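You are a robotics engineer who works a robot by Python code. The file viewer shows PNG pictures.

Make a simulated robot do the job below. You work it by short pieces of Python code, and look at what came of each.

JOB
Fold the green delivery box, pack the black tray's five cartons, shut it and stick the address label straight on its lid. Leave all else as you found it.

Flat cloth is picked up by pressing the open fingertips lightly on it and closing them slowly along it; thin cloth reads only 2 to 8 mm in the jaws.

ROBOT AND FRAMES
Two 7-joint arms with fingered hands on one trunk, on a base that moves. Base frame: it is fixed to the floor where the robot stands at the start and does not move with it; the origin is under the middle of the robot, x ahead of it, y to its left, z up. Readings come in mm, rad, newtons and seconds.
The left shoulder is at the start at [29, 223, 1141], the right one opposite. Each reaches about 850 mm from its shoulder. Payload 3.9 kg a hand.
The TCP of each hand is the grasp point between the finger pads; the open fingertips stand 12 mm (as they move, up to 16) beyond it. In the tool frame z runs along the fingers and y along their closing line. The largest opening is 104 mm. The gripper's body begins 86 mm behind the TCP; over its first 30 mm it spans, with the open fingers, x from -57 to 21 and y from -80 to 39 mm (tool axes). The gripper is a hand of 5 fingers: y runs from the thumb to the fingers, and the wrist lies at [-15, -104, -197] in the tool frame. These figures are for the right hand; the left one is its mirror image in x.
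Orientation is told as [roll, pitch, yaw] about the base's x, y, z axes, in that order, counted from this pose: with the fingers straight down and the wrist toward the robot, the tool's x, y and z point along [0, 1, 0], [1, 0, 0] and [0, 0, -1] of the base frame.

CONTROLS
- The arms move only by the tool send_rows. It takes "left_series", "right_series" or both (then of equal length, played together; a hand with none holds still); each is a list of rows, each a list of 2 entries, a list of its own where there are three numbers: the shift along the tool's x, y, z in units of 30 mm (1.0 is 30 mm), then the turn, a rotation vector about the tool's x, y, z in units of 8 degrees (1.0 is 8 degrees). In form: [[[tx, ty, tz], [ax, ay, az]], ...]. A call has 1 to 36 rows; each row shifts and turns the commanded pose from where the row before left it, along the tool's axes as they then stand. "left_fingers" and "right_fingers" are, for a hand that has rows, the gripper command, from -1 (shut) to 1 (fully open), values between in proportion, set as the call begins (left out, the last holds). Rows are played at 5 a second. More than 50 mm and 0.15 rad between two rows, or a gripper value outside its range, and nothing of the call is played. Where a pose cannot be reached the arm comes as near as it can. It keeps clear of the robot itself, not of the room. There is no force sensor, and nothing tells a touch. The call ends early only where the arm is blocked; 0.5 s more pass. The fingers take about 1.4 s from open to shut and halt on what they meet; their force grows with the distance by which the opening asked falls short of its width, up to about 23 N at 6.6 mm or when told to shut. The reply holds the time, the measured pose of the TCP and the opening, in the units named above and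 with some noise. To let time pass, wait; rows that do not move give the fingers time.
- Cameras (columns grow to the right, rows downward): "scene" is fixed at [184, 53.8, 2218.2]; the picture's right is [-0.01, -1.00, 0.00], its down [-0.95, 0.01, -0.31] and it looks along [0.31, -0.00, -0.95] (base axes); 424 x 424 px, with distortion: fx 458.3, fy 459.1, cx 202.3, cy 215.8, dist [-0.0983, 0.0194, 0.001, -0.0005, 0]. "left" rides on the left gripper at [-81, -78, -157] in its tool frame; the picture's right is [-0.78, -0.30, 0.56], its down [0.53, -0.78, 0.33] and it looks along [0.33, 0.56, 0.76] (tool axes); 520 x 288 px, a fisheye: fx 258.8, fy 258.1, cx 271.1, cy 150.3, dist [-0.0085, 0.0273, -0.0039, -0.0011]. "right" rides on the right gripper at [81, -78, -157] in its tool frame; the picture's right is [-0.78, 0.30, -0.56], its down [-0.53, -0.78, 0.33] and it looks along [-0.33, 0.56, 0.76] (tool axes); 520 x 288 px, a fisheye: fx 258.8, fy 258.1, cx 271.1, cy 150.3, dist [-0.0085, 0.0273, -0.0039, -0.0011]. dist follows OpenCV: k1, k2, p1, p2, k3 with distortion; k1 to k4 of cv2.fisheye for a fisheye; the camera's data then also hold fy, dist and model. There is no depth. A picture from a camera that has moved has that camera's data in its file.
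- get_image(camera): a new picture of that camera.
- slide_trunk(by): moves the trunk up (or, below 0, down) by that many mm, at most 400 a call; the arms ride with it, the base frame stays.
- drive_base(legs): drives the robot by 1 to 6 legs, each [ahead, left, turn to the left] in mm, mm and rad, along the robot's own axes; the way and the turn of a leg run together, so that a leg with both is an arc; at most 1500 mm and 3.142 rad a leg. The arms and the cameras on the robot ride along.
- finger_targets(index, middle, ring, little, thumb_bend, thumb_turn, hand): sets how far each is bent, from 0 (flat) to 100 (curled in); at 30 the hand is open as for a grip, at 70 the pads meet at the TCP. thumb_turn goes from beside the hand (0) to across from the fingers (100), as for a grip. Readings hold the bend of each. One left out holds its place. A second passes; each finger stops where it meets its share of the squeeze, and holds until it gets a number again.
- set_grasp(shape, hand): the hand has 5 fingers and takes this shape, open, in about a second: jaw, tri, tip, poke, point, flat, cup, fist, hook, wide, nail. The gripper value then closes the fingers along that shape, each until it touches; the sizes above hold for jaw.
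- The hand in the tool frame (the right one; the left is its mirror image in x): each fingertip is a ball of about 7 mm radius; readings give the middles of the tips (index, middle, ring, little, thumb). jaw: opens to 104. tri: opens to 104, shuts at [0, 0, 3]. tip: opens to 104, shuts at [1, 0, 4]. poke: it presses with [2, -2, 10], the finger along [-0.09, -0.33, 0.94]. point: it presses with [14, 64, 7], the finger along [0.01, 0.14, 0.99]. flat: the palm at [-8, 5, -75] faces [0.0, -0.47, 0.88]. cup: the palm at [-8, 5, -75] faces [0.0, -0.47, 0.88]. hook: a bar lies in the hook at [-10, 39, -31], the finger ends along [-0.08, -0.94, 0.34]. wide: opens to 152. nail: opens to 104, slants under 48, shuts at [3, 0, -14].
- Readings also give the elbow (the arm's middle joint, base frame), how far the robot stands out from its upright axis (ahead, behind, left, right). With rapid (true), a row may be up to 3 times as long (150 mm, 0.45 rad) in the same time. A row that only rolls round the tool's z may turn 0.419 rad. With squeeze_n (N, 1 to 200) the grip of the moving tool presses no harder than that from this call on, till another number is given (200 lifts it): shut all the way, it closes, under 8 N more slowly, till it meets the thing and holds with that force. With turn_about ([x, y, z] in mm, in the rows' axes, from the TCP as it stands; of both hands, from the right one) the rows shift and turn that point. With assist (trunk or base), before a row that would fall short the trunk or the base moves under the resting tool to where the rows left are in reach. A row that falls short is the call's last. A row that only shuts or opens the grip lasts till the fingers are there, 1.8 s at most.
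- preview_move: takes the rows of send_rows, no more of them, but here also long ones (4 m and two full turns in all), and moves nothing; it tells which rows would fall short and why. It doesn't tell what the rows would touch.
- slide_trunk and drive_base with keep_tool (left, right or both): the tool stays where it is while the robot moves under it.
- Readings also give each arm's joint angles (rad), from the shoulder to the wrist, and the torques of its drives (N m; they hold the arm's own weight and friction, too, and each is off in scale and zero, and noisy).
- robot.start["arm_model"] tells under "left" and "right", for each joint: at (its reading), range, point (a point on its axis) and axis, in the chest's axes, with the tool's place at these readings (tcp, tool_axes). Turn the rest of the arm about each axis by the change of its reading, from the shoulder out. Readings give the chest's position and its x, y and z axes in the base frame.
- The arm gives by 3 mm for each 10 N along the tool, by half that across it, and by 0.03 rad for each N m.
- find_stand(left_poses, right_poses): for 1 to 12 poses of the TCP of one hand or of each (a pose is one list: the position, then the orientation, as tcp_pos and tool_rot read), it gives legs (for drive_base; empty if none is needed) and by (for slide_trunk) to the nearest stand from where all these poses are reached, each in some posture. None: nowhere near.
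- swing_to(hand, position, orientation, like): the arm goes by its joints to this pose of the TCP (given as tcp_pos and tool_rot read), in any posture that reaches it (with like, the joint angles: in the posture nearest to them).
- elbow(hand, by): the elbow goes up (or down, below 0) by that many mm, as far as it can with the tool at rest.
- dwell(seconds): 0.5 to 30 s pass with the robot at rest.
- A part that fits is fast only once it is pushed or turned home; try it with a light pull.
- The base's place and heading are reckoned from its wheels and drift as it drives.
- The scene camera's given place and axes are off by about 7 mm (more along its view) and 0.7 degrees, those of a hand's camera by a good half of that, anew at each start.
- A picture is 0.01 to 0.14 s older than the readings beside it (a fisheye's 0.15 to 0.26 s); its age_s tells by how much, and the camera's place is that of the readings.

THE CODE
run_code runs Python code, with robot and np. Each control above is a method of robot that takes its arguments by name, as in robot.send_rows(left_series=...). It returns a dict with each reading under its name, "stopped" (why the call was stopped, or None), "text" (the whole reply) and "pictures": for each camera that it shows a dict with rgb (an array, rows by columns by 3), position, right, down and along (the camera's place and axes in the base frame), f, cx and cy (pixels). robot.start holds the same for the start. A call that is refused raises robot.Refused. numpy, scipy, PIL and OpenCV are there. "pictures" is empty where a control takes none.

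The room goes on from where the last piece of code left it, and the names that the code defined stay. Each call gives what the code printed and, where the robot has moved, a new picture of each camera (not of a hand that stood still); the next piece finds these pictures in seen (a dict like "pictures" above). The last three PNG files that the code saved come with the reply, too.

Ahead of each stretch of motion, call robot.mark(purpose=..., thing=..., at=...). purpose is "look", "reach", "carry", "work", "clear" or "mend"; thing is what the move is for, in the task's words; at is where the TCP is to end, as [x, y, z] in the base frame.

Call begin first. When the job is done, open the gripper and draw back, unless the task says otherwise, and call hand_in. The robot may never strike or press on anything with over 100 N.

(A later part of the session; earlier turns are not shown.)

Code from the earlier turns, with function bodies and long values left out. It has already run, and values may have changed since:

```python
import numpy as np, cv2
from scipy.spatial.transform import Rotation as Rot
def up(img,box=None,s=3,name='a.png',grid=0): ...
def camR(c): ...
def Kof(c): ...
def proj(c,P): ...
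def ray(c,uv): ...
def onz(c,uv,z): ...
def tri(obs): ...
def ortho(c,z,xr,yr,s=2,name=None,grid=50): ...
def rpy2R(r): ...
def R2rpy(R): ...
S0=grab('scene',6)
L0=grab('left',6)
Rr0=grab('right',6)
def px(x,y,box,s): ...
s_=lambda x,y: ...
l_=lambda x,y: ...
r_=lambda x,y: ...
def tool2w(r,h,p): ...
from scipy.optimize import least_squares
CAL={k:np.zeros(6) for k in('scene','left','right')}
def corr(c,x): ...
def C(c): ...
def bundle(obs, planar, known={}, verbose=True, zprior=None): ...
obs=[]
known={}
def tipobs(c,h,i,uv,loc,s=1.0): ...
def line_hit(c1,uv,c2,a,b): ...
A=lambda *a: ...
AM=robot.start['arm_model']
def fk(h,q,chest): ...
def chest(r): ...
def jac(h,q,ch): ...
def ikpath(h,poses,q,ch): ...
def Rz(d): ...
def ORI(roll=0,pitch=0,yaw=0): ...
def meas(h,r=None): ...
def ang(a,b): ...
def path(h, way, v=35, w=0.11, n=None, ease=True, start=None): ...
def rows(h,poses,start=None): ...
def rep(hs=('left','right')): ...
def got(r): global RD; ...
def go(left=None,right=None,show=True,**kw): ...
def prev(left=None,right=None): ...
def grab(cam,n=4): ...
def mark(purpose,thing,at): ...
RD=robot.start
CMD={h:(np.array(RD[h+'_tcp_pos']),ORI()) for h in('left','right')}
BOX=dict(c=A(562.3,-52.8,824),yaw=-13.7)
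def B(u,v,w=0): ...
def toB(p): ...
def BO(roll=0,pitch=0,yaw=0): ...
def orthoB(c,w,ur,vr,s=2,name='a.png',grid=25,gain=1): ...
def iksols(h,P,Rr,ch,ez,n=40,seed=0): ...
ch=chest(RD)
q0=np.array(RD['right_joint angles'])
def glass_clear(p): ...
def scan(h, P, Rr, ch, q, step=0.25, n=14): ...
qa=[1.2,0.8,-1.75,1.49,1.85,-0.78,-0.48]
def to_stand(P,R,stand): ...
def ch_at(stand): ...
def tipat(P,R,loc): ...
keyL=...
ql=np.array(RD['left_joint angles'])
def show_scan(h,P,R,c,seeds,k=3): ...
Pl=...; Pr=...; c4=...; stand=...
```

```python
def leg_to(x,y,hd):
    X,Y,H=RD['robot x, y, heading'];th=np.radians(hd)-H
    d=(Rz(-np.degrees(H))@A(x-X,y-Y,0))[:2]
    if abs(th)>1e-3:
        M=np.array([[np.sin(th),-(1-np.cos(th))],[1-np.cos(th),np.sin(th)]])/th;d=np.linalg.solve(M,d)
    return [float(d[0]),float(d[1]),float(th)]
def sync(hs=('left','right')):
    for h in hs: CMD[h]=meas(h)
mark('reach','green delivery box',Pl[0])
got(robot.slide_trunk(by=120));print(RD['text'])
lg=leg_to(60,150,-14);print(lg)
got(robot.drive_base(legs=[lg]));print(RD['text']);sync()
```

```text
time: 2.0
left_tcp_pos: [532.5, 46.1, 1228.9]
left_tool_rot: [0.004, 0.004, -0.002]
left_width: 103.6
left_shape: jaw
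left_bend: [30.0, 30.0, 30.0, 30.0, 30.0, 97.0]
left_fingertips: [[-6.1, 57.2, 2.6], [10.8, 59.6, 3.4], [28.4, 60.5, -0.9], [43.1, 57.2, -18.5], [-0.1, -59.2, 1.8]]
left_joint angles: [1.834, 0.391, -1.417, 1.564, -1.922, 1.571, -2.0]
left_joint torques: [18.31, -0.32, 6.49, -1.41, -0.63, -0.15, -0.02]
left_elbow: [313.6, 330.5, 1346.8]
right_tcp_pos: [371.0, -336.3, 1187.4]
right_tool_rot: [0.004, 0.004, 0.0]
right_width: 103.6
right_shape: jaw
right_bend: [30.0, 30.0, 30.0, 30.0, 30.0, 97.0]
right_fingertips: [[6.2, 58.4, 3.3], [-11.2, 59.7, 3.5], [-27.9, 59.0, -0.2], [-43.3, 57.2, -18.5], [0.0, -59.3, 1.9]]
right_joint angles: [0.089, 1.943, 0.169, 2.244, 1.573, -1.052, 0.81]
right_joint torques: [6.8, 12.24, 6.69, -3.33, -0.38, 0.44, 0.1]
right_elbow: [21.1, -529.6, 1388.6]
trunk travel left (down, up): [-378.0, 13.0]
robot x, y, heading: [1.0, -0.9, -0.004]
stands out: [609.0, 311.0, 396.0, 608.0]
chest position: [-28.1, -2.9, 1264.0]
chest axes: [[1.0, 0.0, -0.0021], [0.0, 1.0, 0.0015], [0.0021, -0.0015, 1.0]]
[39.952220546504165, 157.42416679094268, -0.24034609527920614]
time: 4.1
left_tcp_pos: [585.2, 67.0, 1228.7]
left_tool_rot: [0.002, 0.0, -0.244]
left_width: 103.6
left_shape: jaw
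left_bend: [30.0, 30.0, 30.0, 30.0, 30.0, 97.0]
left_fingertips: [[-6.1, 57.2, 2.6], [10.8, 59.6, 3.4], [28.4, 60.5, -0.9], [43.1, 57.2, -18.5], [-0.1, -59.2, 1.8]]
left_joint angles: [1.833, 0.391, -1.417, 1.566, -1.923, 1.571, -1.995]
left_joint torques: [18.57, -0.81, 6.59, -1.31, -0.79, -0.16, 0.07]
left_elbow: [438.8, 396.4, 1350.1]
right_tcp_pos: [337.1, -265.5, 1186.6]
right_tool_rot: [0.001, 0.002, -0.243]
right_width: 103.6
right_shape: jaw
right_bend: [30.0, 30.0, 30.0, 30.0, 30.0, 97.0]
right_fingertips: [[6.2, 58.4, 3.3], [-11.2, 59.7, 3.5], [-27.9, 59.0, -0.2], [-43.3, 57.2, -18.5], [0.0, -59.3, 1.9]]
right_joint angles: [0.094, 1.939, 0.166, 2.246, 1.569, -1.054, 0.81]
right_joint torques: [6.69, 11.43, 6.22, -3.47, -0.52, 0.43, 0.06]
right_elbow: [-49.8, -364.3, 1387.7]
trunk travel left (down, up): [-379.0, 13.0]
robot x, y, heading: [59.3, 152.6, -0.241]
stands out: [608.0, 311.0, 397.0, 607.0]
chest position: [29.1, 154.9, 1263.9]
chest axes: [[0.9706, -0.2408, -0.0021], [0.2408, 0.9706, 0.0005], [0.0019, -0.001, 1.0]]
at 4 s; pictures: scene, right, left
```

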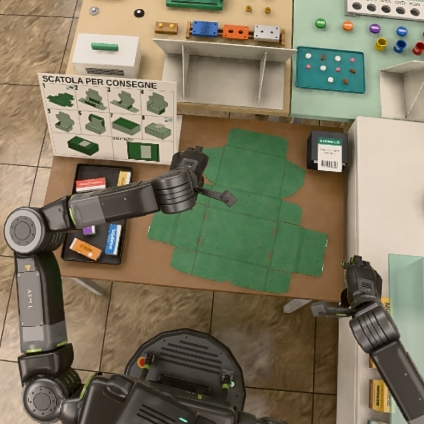

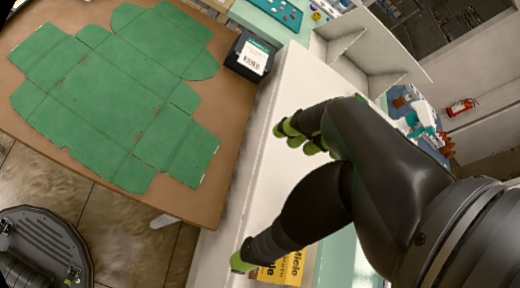

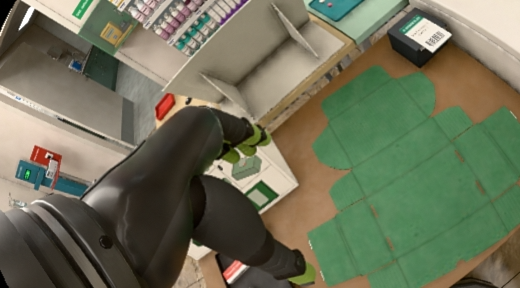

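```python
S1=grab('scene',6);L1=grab('left',6);R1=grab('right',6);print(L1['sd'])
c4=chest(RD);ql=np.array(RD['left_joint angles']);q0=np.array(RD['right_joint angles'])
Pl=tipat(B(-170,85,120),BO(0,-15,0),A(0,-12,-4))
def iknear(h,P,R,c,seed,ez):
    rg=np.array(AM[h]['range'])
    def f(x):
        p,Rr,pts,_=fk(h,x,c);return np.r_[(p-P),200*Rot.from_matrix(Rr.T@R).as_rotvec(),.1*(pts[3][2]-ez)]
    r=least_squares(f,np.clip(seed,rg[:,0]+.11,rg[:,1]-.11),bounds=(rg[:,0]+.1,rg[:,1]-.1));return r.x,np.linalg.norm(r.fun[:6])
qlA,e=iknear('left',*Pl,c4,[1.4,.3,-2,2.1,.4,-1.7,2.0],1180);print(qlA.round(2),e)
for t in np.linspace(0,1,7):
    p,R,pts,_=fk('left',ql+(qlA-ql)*t,c4);print('    ',p.round(),pts[3].round(),pts[5].round())
Pr=(B(-5,-60,140),BO(0,0,80))
qrA,e=iknear('right',*Pr,c4,[1.7,0.69,-1.96,1.46,2.17,-0.73,-0.86],1265);print(qrA.round(2),e)
for t in np.linspace(0,1,7):
    p,R,pts,_=fk('right',q0+(qrA-q0)*t,c4);print('    ',p.round(),pts[3].round(),round(glass_clear(pts[3])),pts[5].round(),round(glass_clear(pts[5])),round(glass_clear(p)))
def swing(h,P,R,like):
    r=got(robot.swing_to(hand=h,position=[float(x) for x in P],orientation=[float(x) for x in R2rpy(R)],like=[float(x) for x in like]))
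    CMD[h]=(np.array(P),R);rep([h]);return r
mark('reach','green delivery box',Pl[0])
try: swing('left',*Pl,qlA)
except robot.Refused as e: print('REFUSED',e)
```

```text
[0.00000000e+00 0.00000000e+00 2.27373675e-13]
[ 1.33  0.31 -1.93  2.15  0.29 -1.72  1.97] 5.191875723262819e-13
     [ 584.   67. 1229.] [ 437.  395. 1347.] [ 486.  107. 1426.]
     [ 472.  -65. 1197.] [ 444.  389. 1320.] [ 471.   89. 1359.]
     [ 401. -130. 1232.] [ 448.  383. 1293.] [ 446.   80. 1294.]
     [ 419. -145. 1240.] [ 449.  378. 1264.] [ 414.   79. 1234.]
     [ 463. -120. 1164.] [ 448.  374. 1236.] [ 374.   85. 1182.]
     [ 467.  -50. 1042.] [ 444.  371. 1208.] [ 331.   98. 1139.]
     [428.  67. 943.] [ 438.  368. 1180.] [ 284.  117. 1107.]
[ 1.6   0.61 -1.97  1.28  2.32 -0.81 -1.1 ] 3.946956018853586e-13
     [ 335. -265. 1188.] [ -51. -367. 1387.] 283 [ 230. -255. 1386.] 313 160
     [ 340. -293. 1143.] [ -61. -385. 1313.] 209 [ 237. -333. 1337.] 240 116
     [ 367. -276. 1086.] [ -32. -394. 1245.] 141 [ 270. -369. 1265.] 163 129
     [ 410. -225. 1036.] [  28. -391. 1200.] 96 [ 329. -357. 1197.] 103 184
     [ 454. -161.  998.] [ 105. -375. 1188.] 84 [ 399. -311. 1154.] 110 253
     [ 495. -114.  971.] [ 182. -346. 1212.] 115 [ 463. -254. 1142.] 165 305
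     [ 542. -110.  964.] [ 244. -303. 1265.] 184 [ 514. -212. 1161.] 224 321
t 9.8 stopped None
left tcp [428.4  67.4 943.8] rpy [  0.  -14.8 -13.6] err [-0.   0.6  0.6] [0.  0.2 0.1] w 103.7 elbow [432.0, 381.7, 1159.4]
   q [1.253, 0.333, -1.855, 2.159, 0.248, -1.745, 1.895] tau [14.34, 0.31, 5.03, 2.86, -1.09, -0.18, 0.0] bend [30.0, 30.0, 30.0, 30.0, 30.0, 97.0]
   tips [[-6.1, 57.2, 2.6], [10.8, 59.6, 3.4], [28.4, 60.5, -0.9], [43.1, 57.2, -18.5], [-0.1, -59.2, 1.8]]
at 10 s; pictures: scene, left
```

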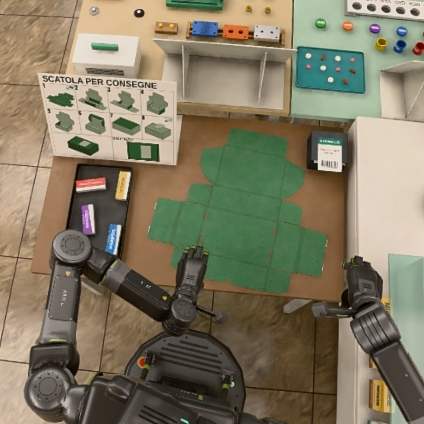

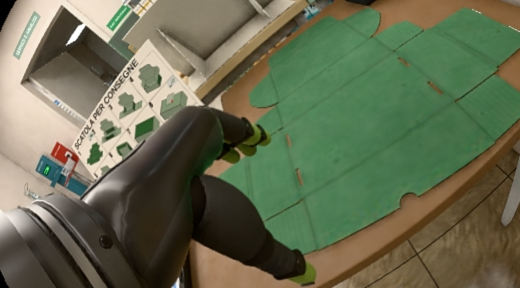

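```python
L2=grab('left',4);S2=grab('scene',4)
c4=chest(RD)
for Pr,ez in (((B(-20,-90,200),BO(0,0,60)),1320),((B(-40,-110,230),BO(0,0,50)),1340),((B(-20,-80,230),BO(0,0,70)),1350)):
    qrA,e=iknear('right',*Pr,c4,[1.7,0.69,-1.96,1.46,2.17,-0.73,-0.86],ez);print(qrA.round(2),e)
    for t in np.linspace(0,1,7):
        p,R,pts,_=fk('right',q0+(qrA-q0)*t,c4);print('    ',p.round(),pts[3].round(),round(glass_clear(pts[3])),pts[5].round(),round(glass_clear(pts[5])),round(glass_clear(p)))
print('glass',line_hit(C(S1),(388,253),C(R1),(331,236),(320,287)))
up(R1['rgb'],(190,130,420,288),5,'a.png',10)
```

```text
[ 1.84  0.77 -2.11  1.58  2.11 -0.63 -0.54] 3.7826134235445327e-13
     [ 336. -264. 1188.] [ -51. -366. 1387.] 283 [ 230. -254. 1385.] 313 162
     [ 341. -283. 1152.] [ -65. -382. 1320.] 216 [ 230. -318. 1343.] 250 129
     [ 369. -262. 1110.] [ -41. -392. 1260.] 156 [ 257. -345. 1285.] 188 144
     [ 410. -212. 1076.] [  13. -394. 1224.] 120 [ 309. -331. 1236.] 148 198
     [ 450. -154. 1050.] [  82. -386. 1222.] 118 [ 370. -291. 1208.] 155 259
     [ 484. -120. 1029.] [ 149. -367. 1257.] 153 [ 421. -246. 1203.] 192 298
     [ 520. -136. 1024.] [ 196. -335. 1320.] 222 [ 459. -222. 1221.] 226 290
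[ 1.97  0.87 -2.16  1.74  1.89 -0.62 -0.18] 5.766990818467344e-13
     [ 336. -264. 1188.] [ -51. -366. 1387.] 283 [ 230. -254. 1385.] 313 162
     [ 340. -281. 1157.] [ -68. -380. 1325.] 221 [ 226. -310. 1347.] 256 132
     [ 366. -261. 1122.] [ -48. -390. 1269.] 165 [ 248. -332. 1298.] 203 145
     [ 404. -214. 1094.] [ 1.000e+00 -3.950e+02  1.237e+03] 133 [ 294. -319. 1257.] 172 195
     [ 440. -161. 1073.] [  64. -391. 1239.] 135 [ 347. -282. 1236.] 179 251
     [ 469. -131. 1058.] [ 123. -378. 1275.] 171 [ 391. -243. 1234.] 210 284
     [ 496. -150. 1054.] [ 161. -352. 1340.] 238 [ 421. -224. 1251.] 237 270
[ 1.95  0.69 -2.21  1.5   2.42 -0.72 -0.88] 2.2249901300016384e-13
     [ 336. -264. 1188.] [ -51. -366. 1387.] 283 [ 230. -254. 1385.] 313 162
     [ 337. -278. 1150.] [ -65. -382. 1316.] 212 [ 231. -322. 1342.] 248 133
     [ 365. -248. 1111.] [ -35. -392. 1254.] 150 [ 263. -348. 1282.] 184 157
     [ 407. -190. 1082.] [  26. -393. 1221.] 117 [ 322. -330. 1234.] 148 219
     [ 446. -129. 1063.] [ 101. -382. 1228.] 124 [ 388. -285. 1212.] 164 284
     [ 481.  -98. 1049.] [ 168. -358. 1274.] 173 [ 441. -240. 1217.] 206 318
     [ 523. -126. 1054.] [ 208. -319. 1350.] 256 [ 477. -221. 1251.] 245 300
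glass [ 422.01136501 -389.52890902 1160.20276256]
at 10 s; pictures: a.png
```

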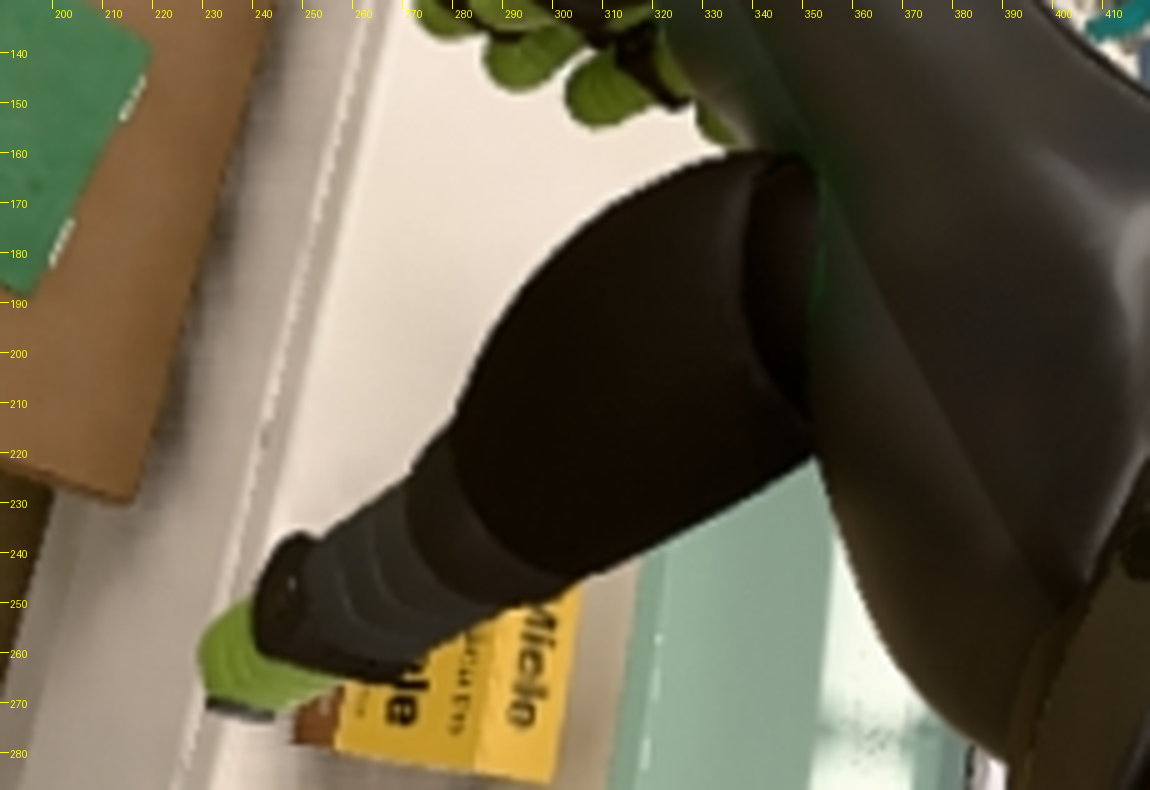

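```python
g=line_hit(C(S1),(388,253),C(R1),(317.3,241.5),(311,287));print('glass',g)
if g[2]<1115:
    Pr=(B(-40,-110,230),BO(0,0,50))
    qrA,e=iknear('right',*Pr,c4,[1.7,0.69,-1.96,1.46,2.17,-0.73,-0.86],1340)
    mark('reach','green delivery box',B(-5,-60,11))
    try: swing('right',*Pr,qrA)
    except robot.Refused as e: print('REFUSED',e)
```

```text
glass [ 435.79641769 -414.66557432 1099.97820583]
t 14.7 stopped None
right tcp [ 496.2 -150.4 1054.2] rpy [ 0.2 -0.2 36.2] err [-0.1  0.   0.2] [ 0.2 -0.  -0.1] w 103.6 elbow [156.3, -358.7, 1328.8]
   q [1.904, 0.901, -2.059, 1.756, 1.827, -0.67, -0.143] tau [14.67, -0.77, 7.83, -1.42, 0.15, 0.68, 0.09] bend [30.0, 30.0, 30.0, 30.0, 30.0, 97.0]
   tips [[6.2, 58.4, 3.3], [-11.2, 59.7, 3.5], [-27.9, 59.0, -0.2], [-43.3, 57.2, -18.5], [0.0, -59.3, 1.9]]
at 15 s; pictures: scene, right
```

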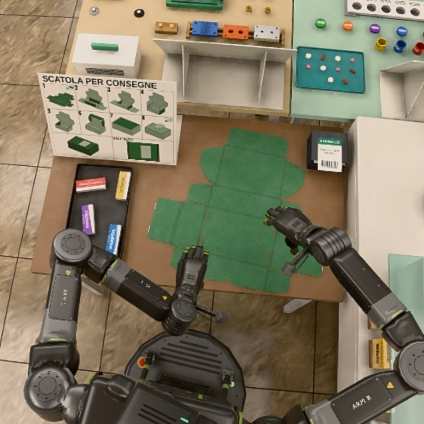

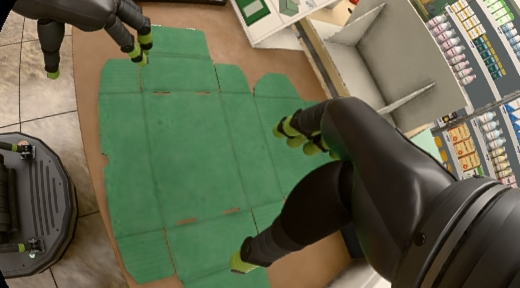

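```python
R2=grab('right',4)
lib4=r'''
def patch(c,u,v,w,half,s=2,box=None):
    box=box or BOX
    g=np.arange(-half,half+1e-6,1/s);U,V=np.meshgrid(u-g,v-g,indexing='ij')
    Pw=box['c']+np.stack([U,V,np.full_like(U,w)],-1)@Rz(box['yaw']).T
    uv=proj(C(c),Pw).astype(np.float32);H,W=c['rgb'].shape[:2]
    ok=(uv[...,0].min()>1)&(uv[...,0].max()<W-2)&(uv[...,1].min()>1)&(uv[...,1].max()<H-2)
    im=np.log(cv2.remap(c['rgb'].astype(np.float32),uv[...,0],uv[...,1],cv2.INTER_CUBIC).clip(5))
    f=(im[...,1]-im[...,0])*1.0+im[...,1]*0.7
    return cv2.GaussianBlur(f,(0,0),1.5),ok
def match(T,c,u,v,half,srch=8,s=2,box=None):
    box=box or BOX
    I,ok=patch(c,u,v,0,half+srch,s,box)
    if not patch(c,u,v,0,half,s,box)[1]: return None
    r=cv2.matchTemplate(I,T,cv2.TM_CCOEFF_NORMED);i,j=np.unravel_index(r.argmax(),r.shape)
    if i in(0,r.shape[0]-1) or j in(0,r.shape[1]-1): return None
    di=.5*(r[i-1,j]-r[i+1,j])/(r[i-1,j]-2*r[i,j]+r[i+1,j]);dj=.5*(r[i,j-1]-r[i,j+1])/(r[i,j-1]-2*r[i,j]+r[i,j+1])
    du=srch-(i+di)/s;dv=srch-(j+dj)/s
    return proj(C(c),box['c']+Rz(box['yaw'])@A(u+du,v+dv,0)),r[i,j],du,dv
'''
open('lib4.py','w').write(lib4);exec(lib4)
FE={'slotLB':(40,112,22),'slotLF':(-40,112,22),'slotRB':(40,-112,22),'slotRF':(-40,-112,22),'notch':(-150,0,14),
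'earLB':(78,190,14),'earRB':(78,-190,14),'earLF':(-78,190,14),'earRF':(-78,-190,14),'inLB':(71,279,14),'inLF':(-71,279,14),'inRB':(71,-279,14),'inRF':(-71,-279,14),
'flapL':(270,176,14),'flapR':(270,-174,10),'lidL':(298,104,14),'lidR':(298,-104,14),'tuckL':(368,96,14),'tuckR':(368,-96,14),'vL':(155,122,16),'vR':(155,-122,16),'cLB':(138,185,14),'cRB':(138,-185,14),'cLF':(-138,185,12)}
views={'S0':S0,'L0':L0,'R0':Rr0,'S1':S1,'L1':L1,'R1':R1,'L2':L2,'R2':R2}
MT={};TP={}
for k,(u,v,hf) in FE.items():
    ref='L1' if k not in('inLF','earLF','cLF','notch','inRF','earRF') else 'R1'
    T,ok=patch(views[ref],u,v,0,hf)
    if not ok: ref='R1';T,ok=patch(R1,u,v,0,hf)
    TP[k]=T;row=[]
    for n,c in views.items():
        m=match(T,c,u,v,hf,10)
        if m and m[1]>.85: MT[k,n]=m[0];row.append(f'{n}({m[2]:.1f},{m[3]:.1f})')
    print(k,ref,' '.join(row))
```

```text
slotLB L1 L0(1.4,1.4) S1(1.3,0.5) L1(0.0,0.0) R1(1.0,0.2) L2(1.3,2.0) R2(1.1,-0.2)
slotLF L1 L0(0.9,1.4) R0(0.6,0.5) S1(0.8,0.3) L1(0.0,0.0) R1(0.7,0.2) L2(1.2,1.9) R2(0.6,-0.2)
slotRB L1 S0(2.0,1.6) L0(0.9,1.8) R0(1.3,1.1) S1(1.9,1.6) L1(0.0,-0.0) R1(0.3,0.2) L2(1.0,1.9) R2(0.4,0.3)
slotRF L1 S0(1.8,1.4) L0(1.0,1.8) R0(1.4,1.2) S1(1.8,1.4) L1(0.0,-0.0) R1(0.3,0.5) L2(1.1,1.9) R2(0.9,0.3)
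notch R1 S0(0.6,0.2) L0(0.4,0.9) R0(1.3,-0.3) S1(0.6,0.1) L1(-0.6,-0.8) R1(-0.0,0.0) L2(0.6,1.0) R2(0.6,-0.4)
earLB L1 L0(0.2,1.1) L1(-0.0,0.0) R1(-0.4,-0.5) R2(-1.0,-1.0)
earRB L1 S0(0.6,2.2) L0(0.6,1.8) R0(0.8,1.5) S1(0.4,2.3) L1(-0.0,-0.0) R1(-0.5,0.5) L2(0.8,1.6)
earLF R1 L0(0.1,1.8) R0(0.4,0.2) S1(-0.2,-0.4) L1(-0.7,0.4) R1(0.0,0.0)
earRF R1 S0(1.7,1.5) R0(1.2,0.5) S1(1.7,1.4) R1(-0.0,0.0) L2(0.8,0.4)
inLB L1 S0(-0.5,-1.3) L0(0.4,0.4) L1(0.0,0.0) R1(0.4,0.2) R2(-0.7,-1.0)
inLF R1 
inRB L1 S0(1.3,3.0) R0(0.8,2.2) S1(1.2,3.1) L1(-0.0,-0.0) R1(-0.4,1.0)
inRF R1 S0(1.7,1.7) R0(1.7,1.2) S1(1.8,1.8) R1(0.0,-0.0)
flapL L1 S0(-0.8,0.4) L0(-1.1,0.8) S1(1.4,0.5) L1(0.0,-0.0) L2(-0.3,2.4) R2(-2.2,-0.6)
flapR L1 S0(-0.1,2.5) L0(-0.7,1.6) R0(-0.6,2.4) S1(-0.3,2.6) L1(-0.1,-0.0) R1(-0.8,1.1) L2(-1.6,0.5)
lidL L1 S0(-1.4,1.4) L0(-1.3,1.2) S1(-1.3,1.4) L1(-0.0,-0.0) R1(-0.9,-0.5) L2(-3.9,3.0) R2(-2.6,-0.9)
lidR L1 S0(-0.4,2.2) L0(-0.4,2.5) R0(-0.3,1.9) S1(-0.3,2.4) L1(-0.0,-0.0) R1(-0.9,0.5) L2(-2.0,2.4)
tuckL L1 S0(-1.2,1.9) L0(-0.0,1.1) S1(-1.1,1.9) L1(0.0,0.0) L2(1.0,2.8)
tuckR L1 S0(0.3,2.7) L0(-0.7,2.0) R0(0.2,1.9) S1(0.1,2.6) L1(0.0,-0.0) R1(-0.4,-0.0) L2(1.0,1.9)
vL L1 S0(-0.6,0.7) L0(-0.1,1.7) S1(-0.6,1.2) L1(-0.0,0.1) R1(0.0,-0.5) L2(1.0,3.5) R2(-1.4,-0.5)
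vR L1 S0(0.0,2.9) L0(0.1,2.0) R0(0.6,2.1) S1(-0.0,3.0) L1(-0.0,-0.0) R1(-0.4,0.8) L2(0.8,1.8)
cLB L1 S0(-0.9,-0.1) L0(0.3,0.9) L1(0.0,-0.0) R1(-0.1,0.4) R2(-1.3,-0.3)
cRB L1 S0(0.7,2.8) L0(0.4,2.4) R0(0.6,2.1) S1(0.4,2.9) L1(0.0,-0.0) R1(-0.4,1.1) L2(1.1,1.5)
cLF R1 S1(0.1,-1.2) R1(-0.0,-0.0) R2(-0.4,-0.9)
at 15 s; pictures: none, as the robot has not moved
```

```python
lib5=r'''
def bundle(obs,planar,known={},verbose=True,zprior=None,cur=1,keep=True):
    names=['scene','left','right'];ids=sorted({o[2] for o in obs if o[2] not in known})
    cams={id(o[0]):o[0] for o in obs}; ck=[k for k in cams if cams[k]['name']!='scene']
    ss=sorted({cams[k]['sess'] for k in ck}-{cur})
    p0=[]
    for i in ids:
        oo=[(C(o[0]),o[1]) for o in obs if o[2]==i]
        p0.append(onz(oo[0][0],oo[0][1],824) if i in planar else tri(oo)[0])
    n1=19+6*len(ck);n2=n1+3*len(ss)
    x0=np.r_[np.concatenate([CAL[n] for n in names]),824,np.zeros(n2-19),np.ravel(p0)]
    G={}
    for k in cams:
        o1=[o for o in obs if id(o[0])==k and o[2] not in known];o2=[o for o in obs if id(o[0])==k and o[2] in known]
        G[k]=([ids.index(o[2]) for o in o1],np.array([o[1] for o in o1]).reshape(-1,2),np.array([o[3] for o in o1])[:,None],np.array([known[o[2]] for o in o2]).reshape(-1,3),np.array([o[1] for o in o2]).reshape(-1,2),np.array([o[3] for o in o2])[:,None],o1+o2)
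    pl=[j for j,i in enumerate(ids) if i in planar]
    def f(x):
        P=x[n2:].reshape(-1,3);res=[]
        for k,c in cams.items():
            j=names.index(c['name']);v=x[6*j:6*j+6].copy();g=G[k];Q=P[g[0]];v2=v
            if k in ck:
                v2=v+x[19+6*ck.index(k):25+6*ck.index(k)]
                if c['sess']!=cur:
                    t=x[n1+3*ss.index(c['sess']):][:3];Q=(Q-A(300,0,0))@Rz(np.degrees(t[2])).T+A(300+t[0],t[1],0)
            if len(Q): res.append(((proj(corr(c,v2),Q)-g[1])/g[2]).ravel())
            if len(g[3]): res.append(((proj(corr(c,v),g[3])-g[4])/g[5]).ravel())
        res+=[(P[pl,2]-x[18])/.1,x[0:6]/[6,6,10,.009,.009,.009],x[6:12]/[3,3,4,.005,.005,.005],x[12:18]/[3,3,4,.005,.005,.005]]
        res+=[x[19:n1]/np.tile([.5,.5,.5,.002,.002,.002],len(ck)),x[n1:n2]/np.tile([4,4,.008],len(ss))]
        if zprior: res.append([(x[18]-zprior[0])/zprior[1]])
        return np.concatenate(res)
    r=least_squares(f,x0,x_scale='jac',loss='soft_l1',f_scale=2)
    x=r.x;sd=np.sqrt(np.diag(np.linalg.inv(r.jac.T@r.jac)))
    for j,n in enumerate(names):
        if keep: CAL[n]=x[6*j:6*j+6]
        if verbose: print(n,x[6*j:6*j+3].round(1),np.degrees(x[6*j+3:6*j+6]).round(2),'sd',sd[6*j:6*j+3].round(1))
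    P=dict(zip(ids,x[n2:].reshape(-1,3)))
    if verbose:
        print('z',x[18],sd[18],'rms',np.sqrt(np.mean(r.fun[:2*len(obs)]**2)),'sess',x[n1:n2].round(4))
        for k,o in enumerate([o for k in cams for o in G[k][6]]):
            e=r.fun[2*k:2*k+2]
            if np.abs(e).max()>2.5: print(' out',o[0]['name'],o[2],(e*o[3]).round(1))
    return P,x[18]
'''
open('lib5.py','w').write(lib5);exec(lib5)
for c in (S0,L0,Rr0): c['sess']=0
for c in (S1,L1,R1,L2,R2,S2): c['sess']=1
tipo=[o for o in obs if o[2] in known];labo=[o for o in obs if o[2].startswith('label') or o[2]=='printer']
OBS=[(views[n],uv,k,.3) for (k,n),uv in MT.items() if n!='S0' and k!='inLF']+tipo+labo
PP,zt=bundle(OBS,set(FE),known)
def fitbox(PP):
    ks=[k for k in FE if k in PP];X=np.array([FE[k][:2] for k in ks],float);Y=np.array([PP[k][:2] for k in ks])
    a=(X-X.mean(0))@[1,1j];b=(Y-Y.mean(0))@[1,1j];s=(b*a.conj()).sum()/(a*a.conj()).sum()
    c=Y.mean(0)@[1,1j]-s*(X.mean(0)@[1,1j]);print('scale',abs(s),'yaw',np.degrees(np.angle(s)),c)
    return c,s
cc,s_c=fitbox(PP);print(BOX)
for k in PP:
    if k not in FE: print(k,PP[k].round(1))
```

```text
scene [ -1.4   0.4 -10.3] [-0.56 -0.27  0.23] sd [4.9 4.6 3.1]
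left [-3.5 -1.4 -3.2] [ 0.24  0.04 -0.17] sd [0.6 0.6 1. ]
right [ 1.9  5.7 -8.8] [-0.15  0.14  0.23] sd [0.6 0.8 1.1]
z 824.2767710778819 1.5682492843851767 rms 0.4251442501495681 sess [1.5015e+00 3.2730e-01 9.0000e-04]
scale 0.9997195708764892 yaw -13.703238654631722 (561.769629407476-52.17627993869059j)
{'c': array([561.21003181, -53.04893641, 824.        ]), 'yaw': -13.7}
label BL [ 870.1 -321.9  895.8]
label BR [ 860.8 -397.4  900.1]
label FL [ 755.3 -309.9  896.2]
label FR [ 747.3 -386.5  895.2]
printer [ 789.4 -292.4  826.7]
at 15 s; pictures: none, as the robot has not moved
```

```python
BOX['c']=A(560.4,-53.5,824.3)
orthoB(L2,0,(-175,100),(-200,200),3.5,'a.png')
def camat(h,P,R):
    c0=L1 if h=='left' else R1
    m=A(-1,1,1) if h=='left' else A(1,1,1)
    c=dict(c0);c['position']=P+R@(A(81,-78,-157)*m)
    for k,v in (('right',A(-.776*1,.297,-.556)),('down',A(-.535,-.777,.332)),('along',A(-.334,.555,.762))):
        if h=='left': v=v*A(-1,1,1)*(-1 if k=='right' else 1)
        c[k]=R@v
    return C(c)
for yaw in (70,80,90):
    c=camat('right',B(-8,-55,11),BO(0,0,yaw));print(yaw,proj(c,[B(-165,80,5),B(-165,50,5),B(-76,80,75)]).round())
pr=path('right',[(B(-12,-62,70),BO(0,0,85)),(B(-10,-58,20),BO(0,0,88))])
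prev(right=pr)
o=ikpath('right',pr,RD['right_joint angles'],chest(RD));print([ (x[0].round(2),round(x[1],1),x[2].round(),round(glass_clear(x[2]))) for x in o[::4]+o[-1:]])
```

```text
70 [[118.   6.]
 [105.  27.]
 [241. -19.]]
80 [[152.  -1.]
 [137.  15.]
 [268. -11.]]
90 [[184.  -2.]
 [168.  10.]
 [292.  -1.]]
9 rows: every row is in reach
right fingertips at the last pose, as now bent (base frame): [[547.0, -50.0, 841.0], [564.0, -54.0, 840.0], [580.0, -58.0, 844.0], [594.0, -64.0, 863.0], [521.0, -164.0, 842.0]]
[(array([ 1.82,  0.87, -2.01,  1.69,  1.91, -0.68, -0.32]), np.float64(0.0), array([ 171., -354., 1312.]), 211), (array([ 1.48,  0.68, -1.83,  1.33,  2.15, -0.82, -1.02]), np.float64(0.0), array([ 227., -318., 1236.]), 150), (array([ 1.26,  0.5 , -1.75,  0.99,  2.22, -0.9 , -1.39]), np.float64(0.0), array([ 254., -272., 1168.]), 138), (array([ 1.26,  0.5 , -1.75,  0.99,  2.22, -0.9 , -1.39]), np.float64(0.0), array([ 254., -272., 1168.]), 138)]
at 15 s; pictures: scene, a.png
```

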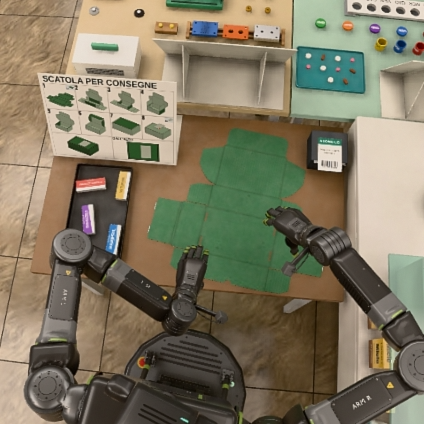

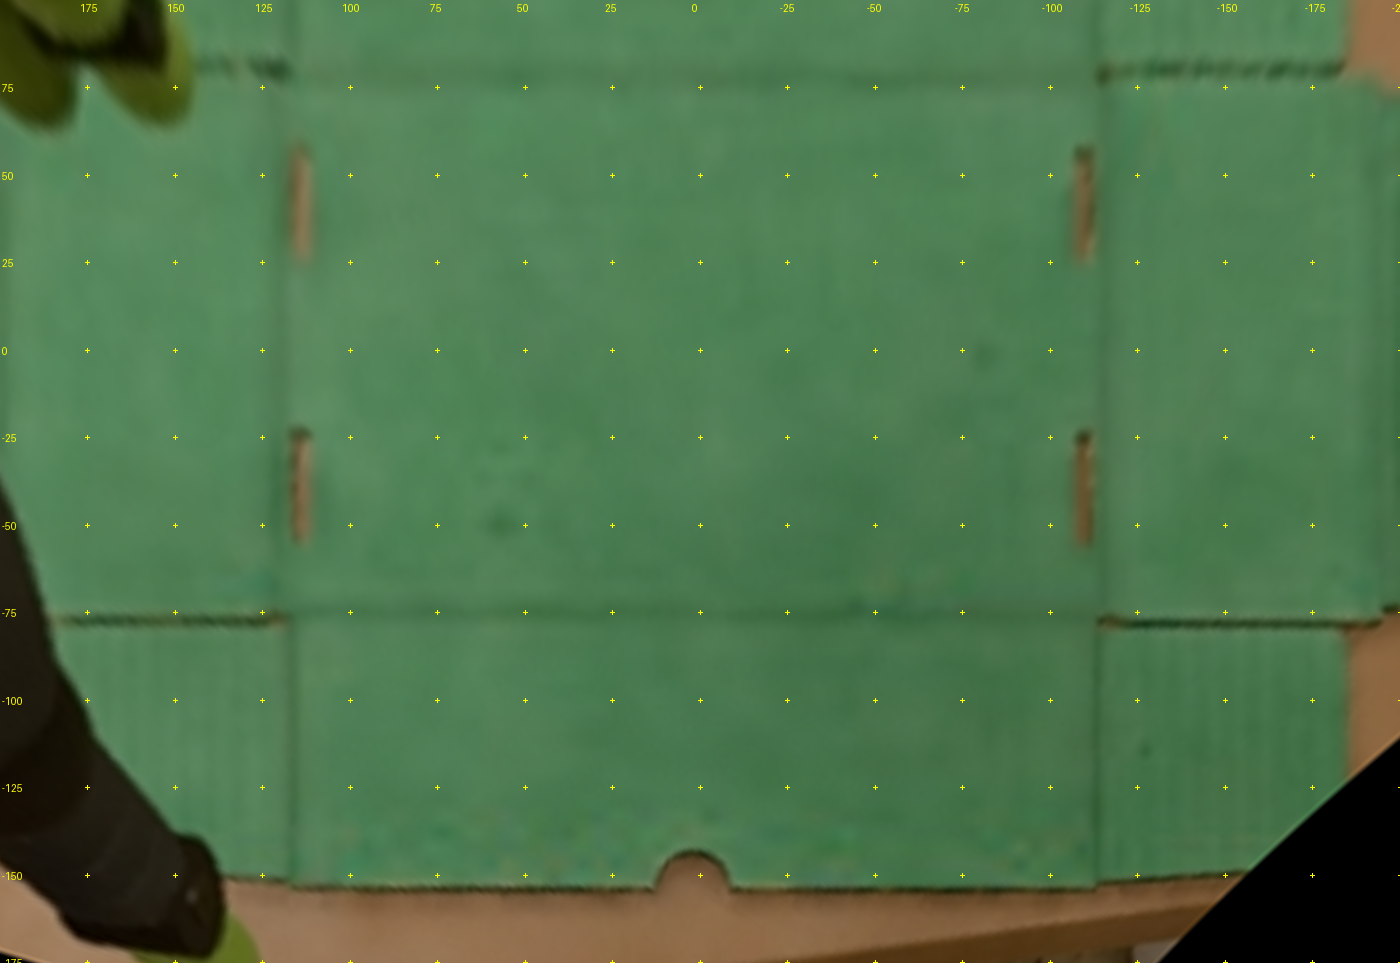

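```python
BOX['c']=A(561.7,-52.2,824.3)
mark('reach','green delivery box',B(-160,70,30))
got(robot.set_grasp(shape='nail',hand='left'));rep(['left'])
pr=path('right',[(B(-12,-66,70),BO(0,0,78)),(B(-8,-62,19),BO(0,0,80))])
pl=path('left',[tipat(B(-170,70,28),BO(0,-12,0),A(0,-14,-10))],n=len(pr))
go(left=pl,right=pr,left_fingers=-0.72,right_fingers=0.15)
L3=grab('left',3);R3=grab('right',3);L3['sess']=R3['sess']=1
up(L3['rgb']*1.3,(200,100,400,260),7,'a.png',10);up(R3['rgb']*1.3,(60,0,260,120),7,'b.png',10)
```

```text
t 15.6 stopped None
left tcp [429.4  68.3 942.9] rpy [  0.  -14.8 -13.6] err [ 1.   1.5 -0.3] [0.  0.2 0.1] w 97.6 elbow [432.4, 377.1, 1162.1]
   q [1.258, 0.328, -1.862, 2.159, 0.251, -1.745, 1.902] tau [14.29, -0.88, 5.62, 2.16, -0.89, -0.2, 0.0] bend [31.0, 90.0, 92.0, 92.0, 30.0, 97.0]
   tips [[0.2, 58.3, 1.8], [8.9, -2.8, -43.2], [25.1, -7.8, -49.9], [36.0, -8.7, -55.6], [-0.1, -59.2, 1.8]]
t 17.9 stopped None
left tcp [429.1  52.1 845.5] rpy [  0.1 -12.2 -13.8] err [ 0.7 -0.2  0.1] [ 0.  -0.2 -0. ] w 14.6 elbow [412.9, 361.9, 1111.4]
   q [1.107, 0.269, -1.958, 1.906, 0.131, -1.569, 1.95] tau [13.94, -1.27, 4.76, 3.29, -0.87, -0.21, 0.01] bend [73.0, 93.0, 95.0, 96.0, 50.0, 100.0]
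   tips [[-3.7, 13.6, -13.8], [9.8, -3.8, -46.8], [24.8, -6.6, -55.8], [36.2, -8.2, -62.1], [-2.5, -15.3, -14.8]]
right tcp [ 538.2 -110.2  843.1] rpy [ 0.1 -0.1 66.3] err [-1.   0.3 -0.2] [ 0.1  0.1 -0. ] w 61.0 elbow [245.8, -282.9, 1174.2]
   q [1.272, 0.541, -1.791, 1.082, 2.19, -0.771, -1.23] tau [17.03, 1.57, 6.73, 0.08, 0.57, 0.15, 0.08] bend [47.0, 47.0, 47.0, 48.0, 47.0, 100.0]
   tips [[6.4, 36.9, 4.4], [-10.9, 37.1, 3.9], [-26.6, 37.0, 0.3], [-42.1, 35.8, -10.7], [-0.1, -38.2, 3.1]]
at 18 s; pictures: scene, right, left, a.png, b.png
```

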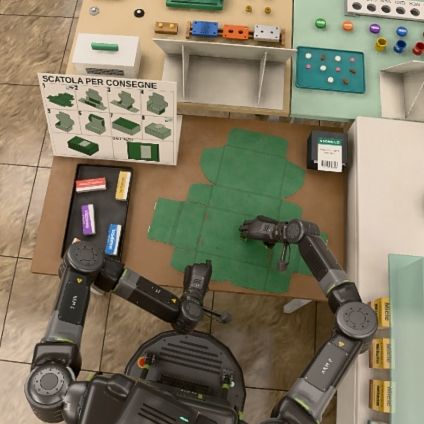

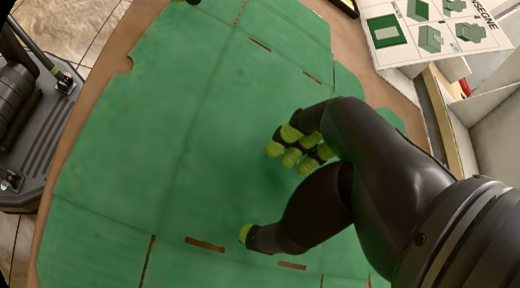

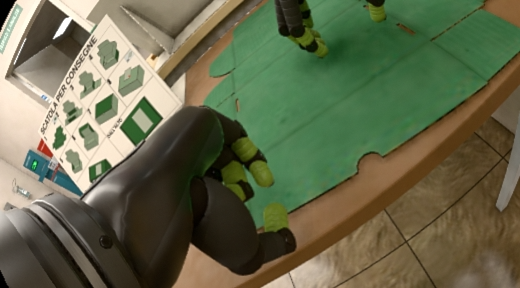

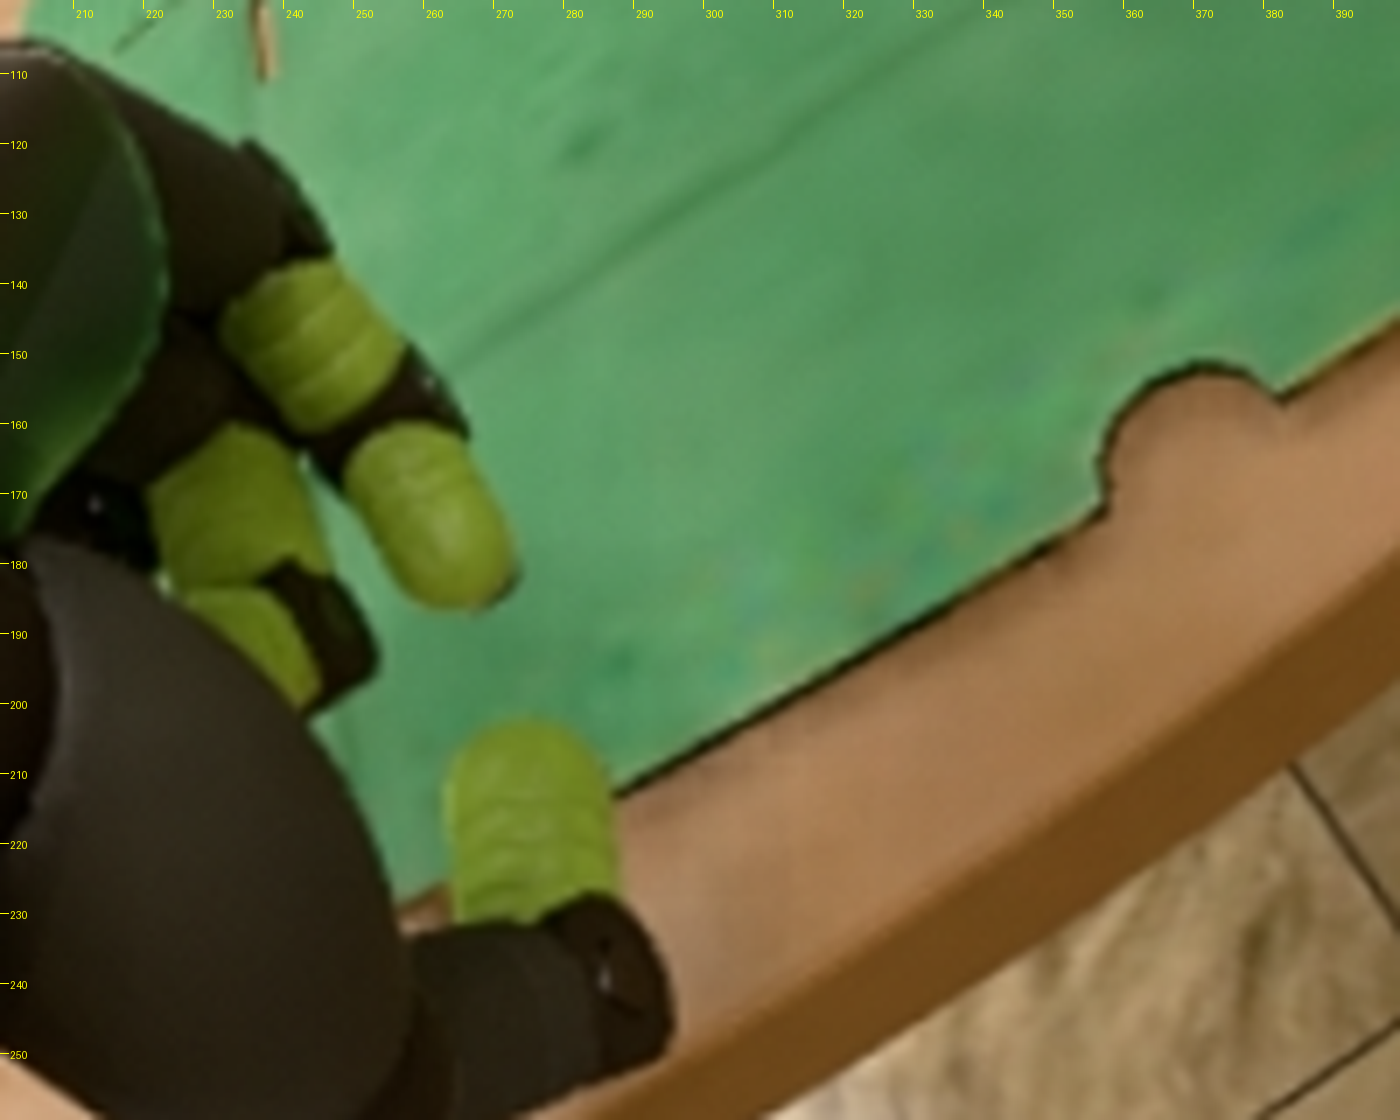

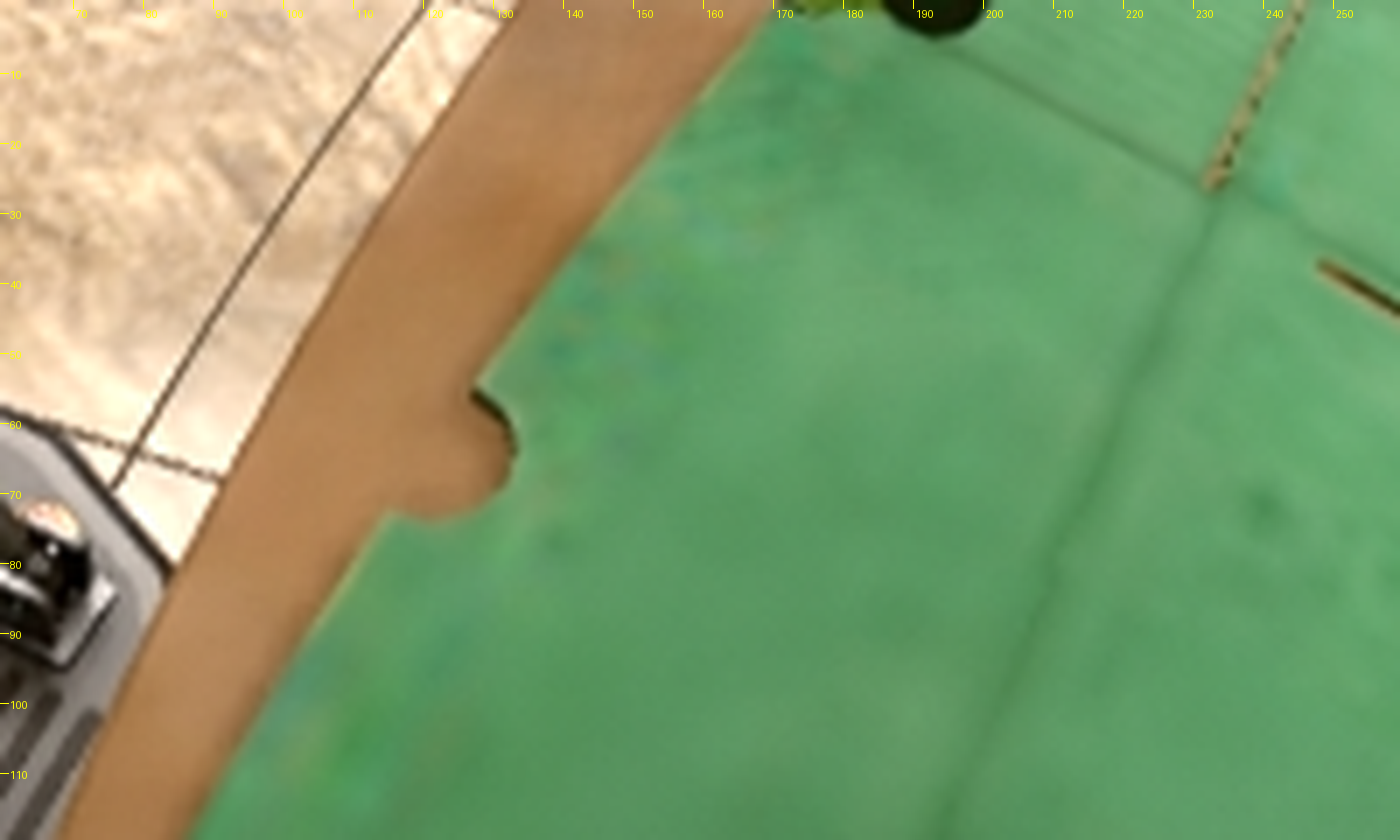

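```python
def intool(c,h,uv,x,r=None):
    p,R=meas(h,r);cc=C(c);o=(cc['position']-p)@R;d=ray(cc,uv)@R;t=(x-o[0])/d[0];return o+t*d
def camtool(c,h):
    # camera in tool frame using the picture's own pose
    return
for nm,uv,x in (('thumb tip',(274.5,214),-2.5),('thumb pad rear',(275.5,231),-2.5),('IP screw',(285.7,238.5),-11),('index tip',(263.8,177),-3.7),('index rear',(256.5,165),-3.7),('DIP screw',(260.5,154),-11),('mid link',(244,148),-3.7)):
    print(nm,intool(L3,'left',uv,x).round(1))
print(proj(C(L3),tool2w(RD,'left',RD['left_fingertips'])).round(1))
print(proj(C(R3),tool2w(RD,'right',RD['right_fingertips'])).round(1))
print('right tips in left cam',proj(C(L3),tool2w(RD,'right',RD['right_fingertips'])).round(1))
for n,c in (('L3',L3),('R3',R3)):
    views[n]=c
    for k,(u,v,hf) in FE.items():
        m=match(TP[k],c,u,v,hf,6)
        if m and m[1]>.85: MT[k,n]=m[0];print(n,k,np.round(m[1:],2))
up(L3['rgb']*1.3,(260,0,420,80),8,'a.png',10);up(R3['rgb']*1.3,(220,100,350,270),7,'b.png',10)
```

```text
thumb tip [ -2.5 -16.4 -15.9]
thumb pad rear [ -2.5 -29.7 -22.1]
IP screw [-11.  -39.1 -28.6]
index tip [ -3.7  13.3 -15.4]
index rear [ -3.7  22.4 -20.2]
DIP screw [-11.   26.7 -22.8]
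mid link [ -3.7  34.  -30.3]
[[265.  177.2]
 [226.  197.3]
 [200.6 208.7]
 [182.3 216.5]
 [274.9 212.8]]
[[270.7 145.3]
 [286.5 155.6]
 [302.2 163.6]
 [322.7 170. ]
 [248.2 229.7]]
right tips in left cam [[322.7  51.2]
 [319.5  44. ]
 [315.6  36.1]
 [309.6  24. ]
 [378.4  15.5]]
L3 slotRF [0.96 0.15 0.  ]
L3 notch [ 0.96  0.15 -1.5 ]
L3 flapL [0.98 0.13 0.06]
L3 tuckL [ 0.96  0.63 -0.09]
L3 vL [ 0.93 -0.99  0.08]
L3 cLB [ 0.94  2.41 -1.4 ]
R3 slotRF [ 0.89  1.46 -4.19]
R3 notch [ 0.98  1.87 -5.5 ]
at 18 s; pictures: a.png, b.png
```

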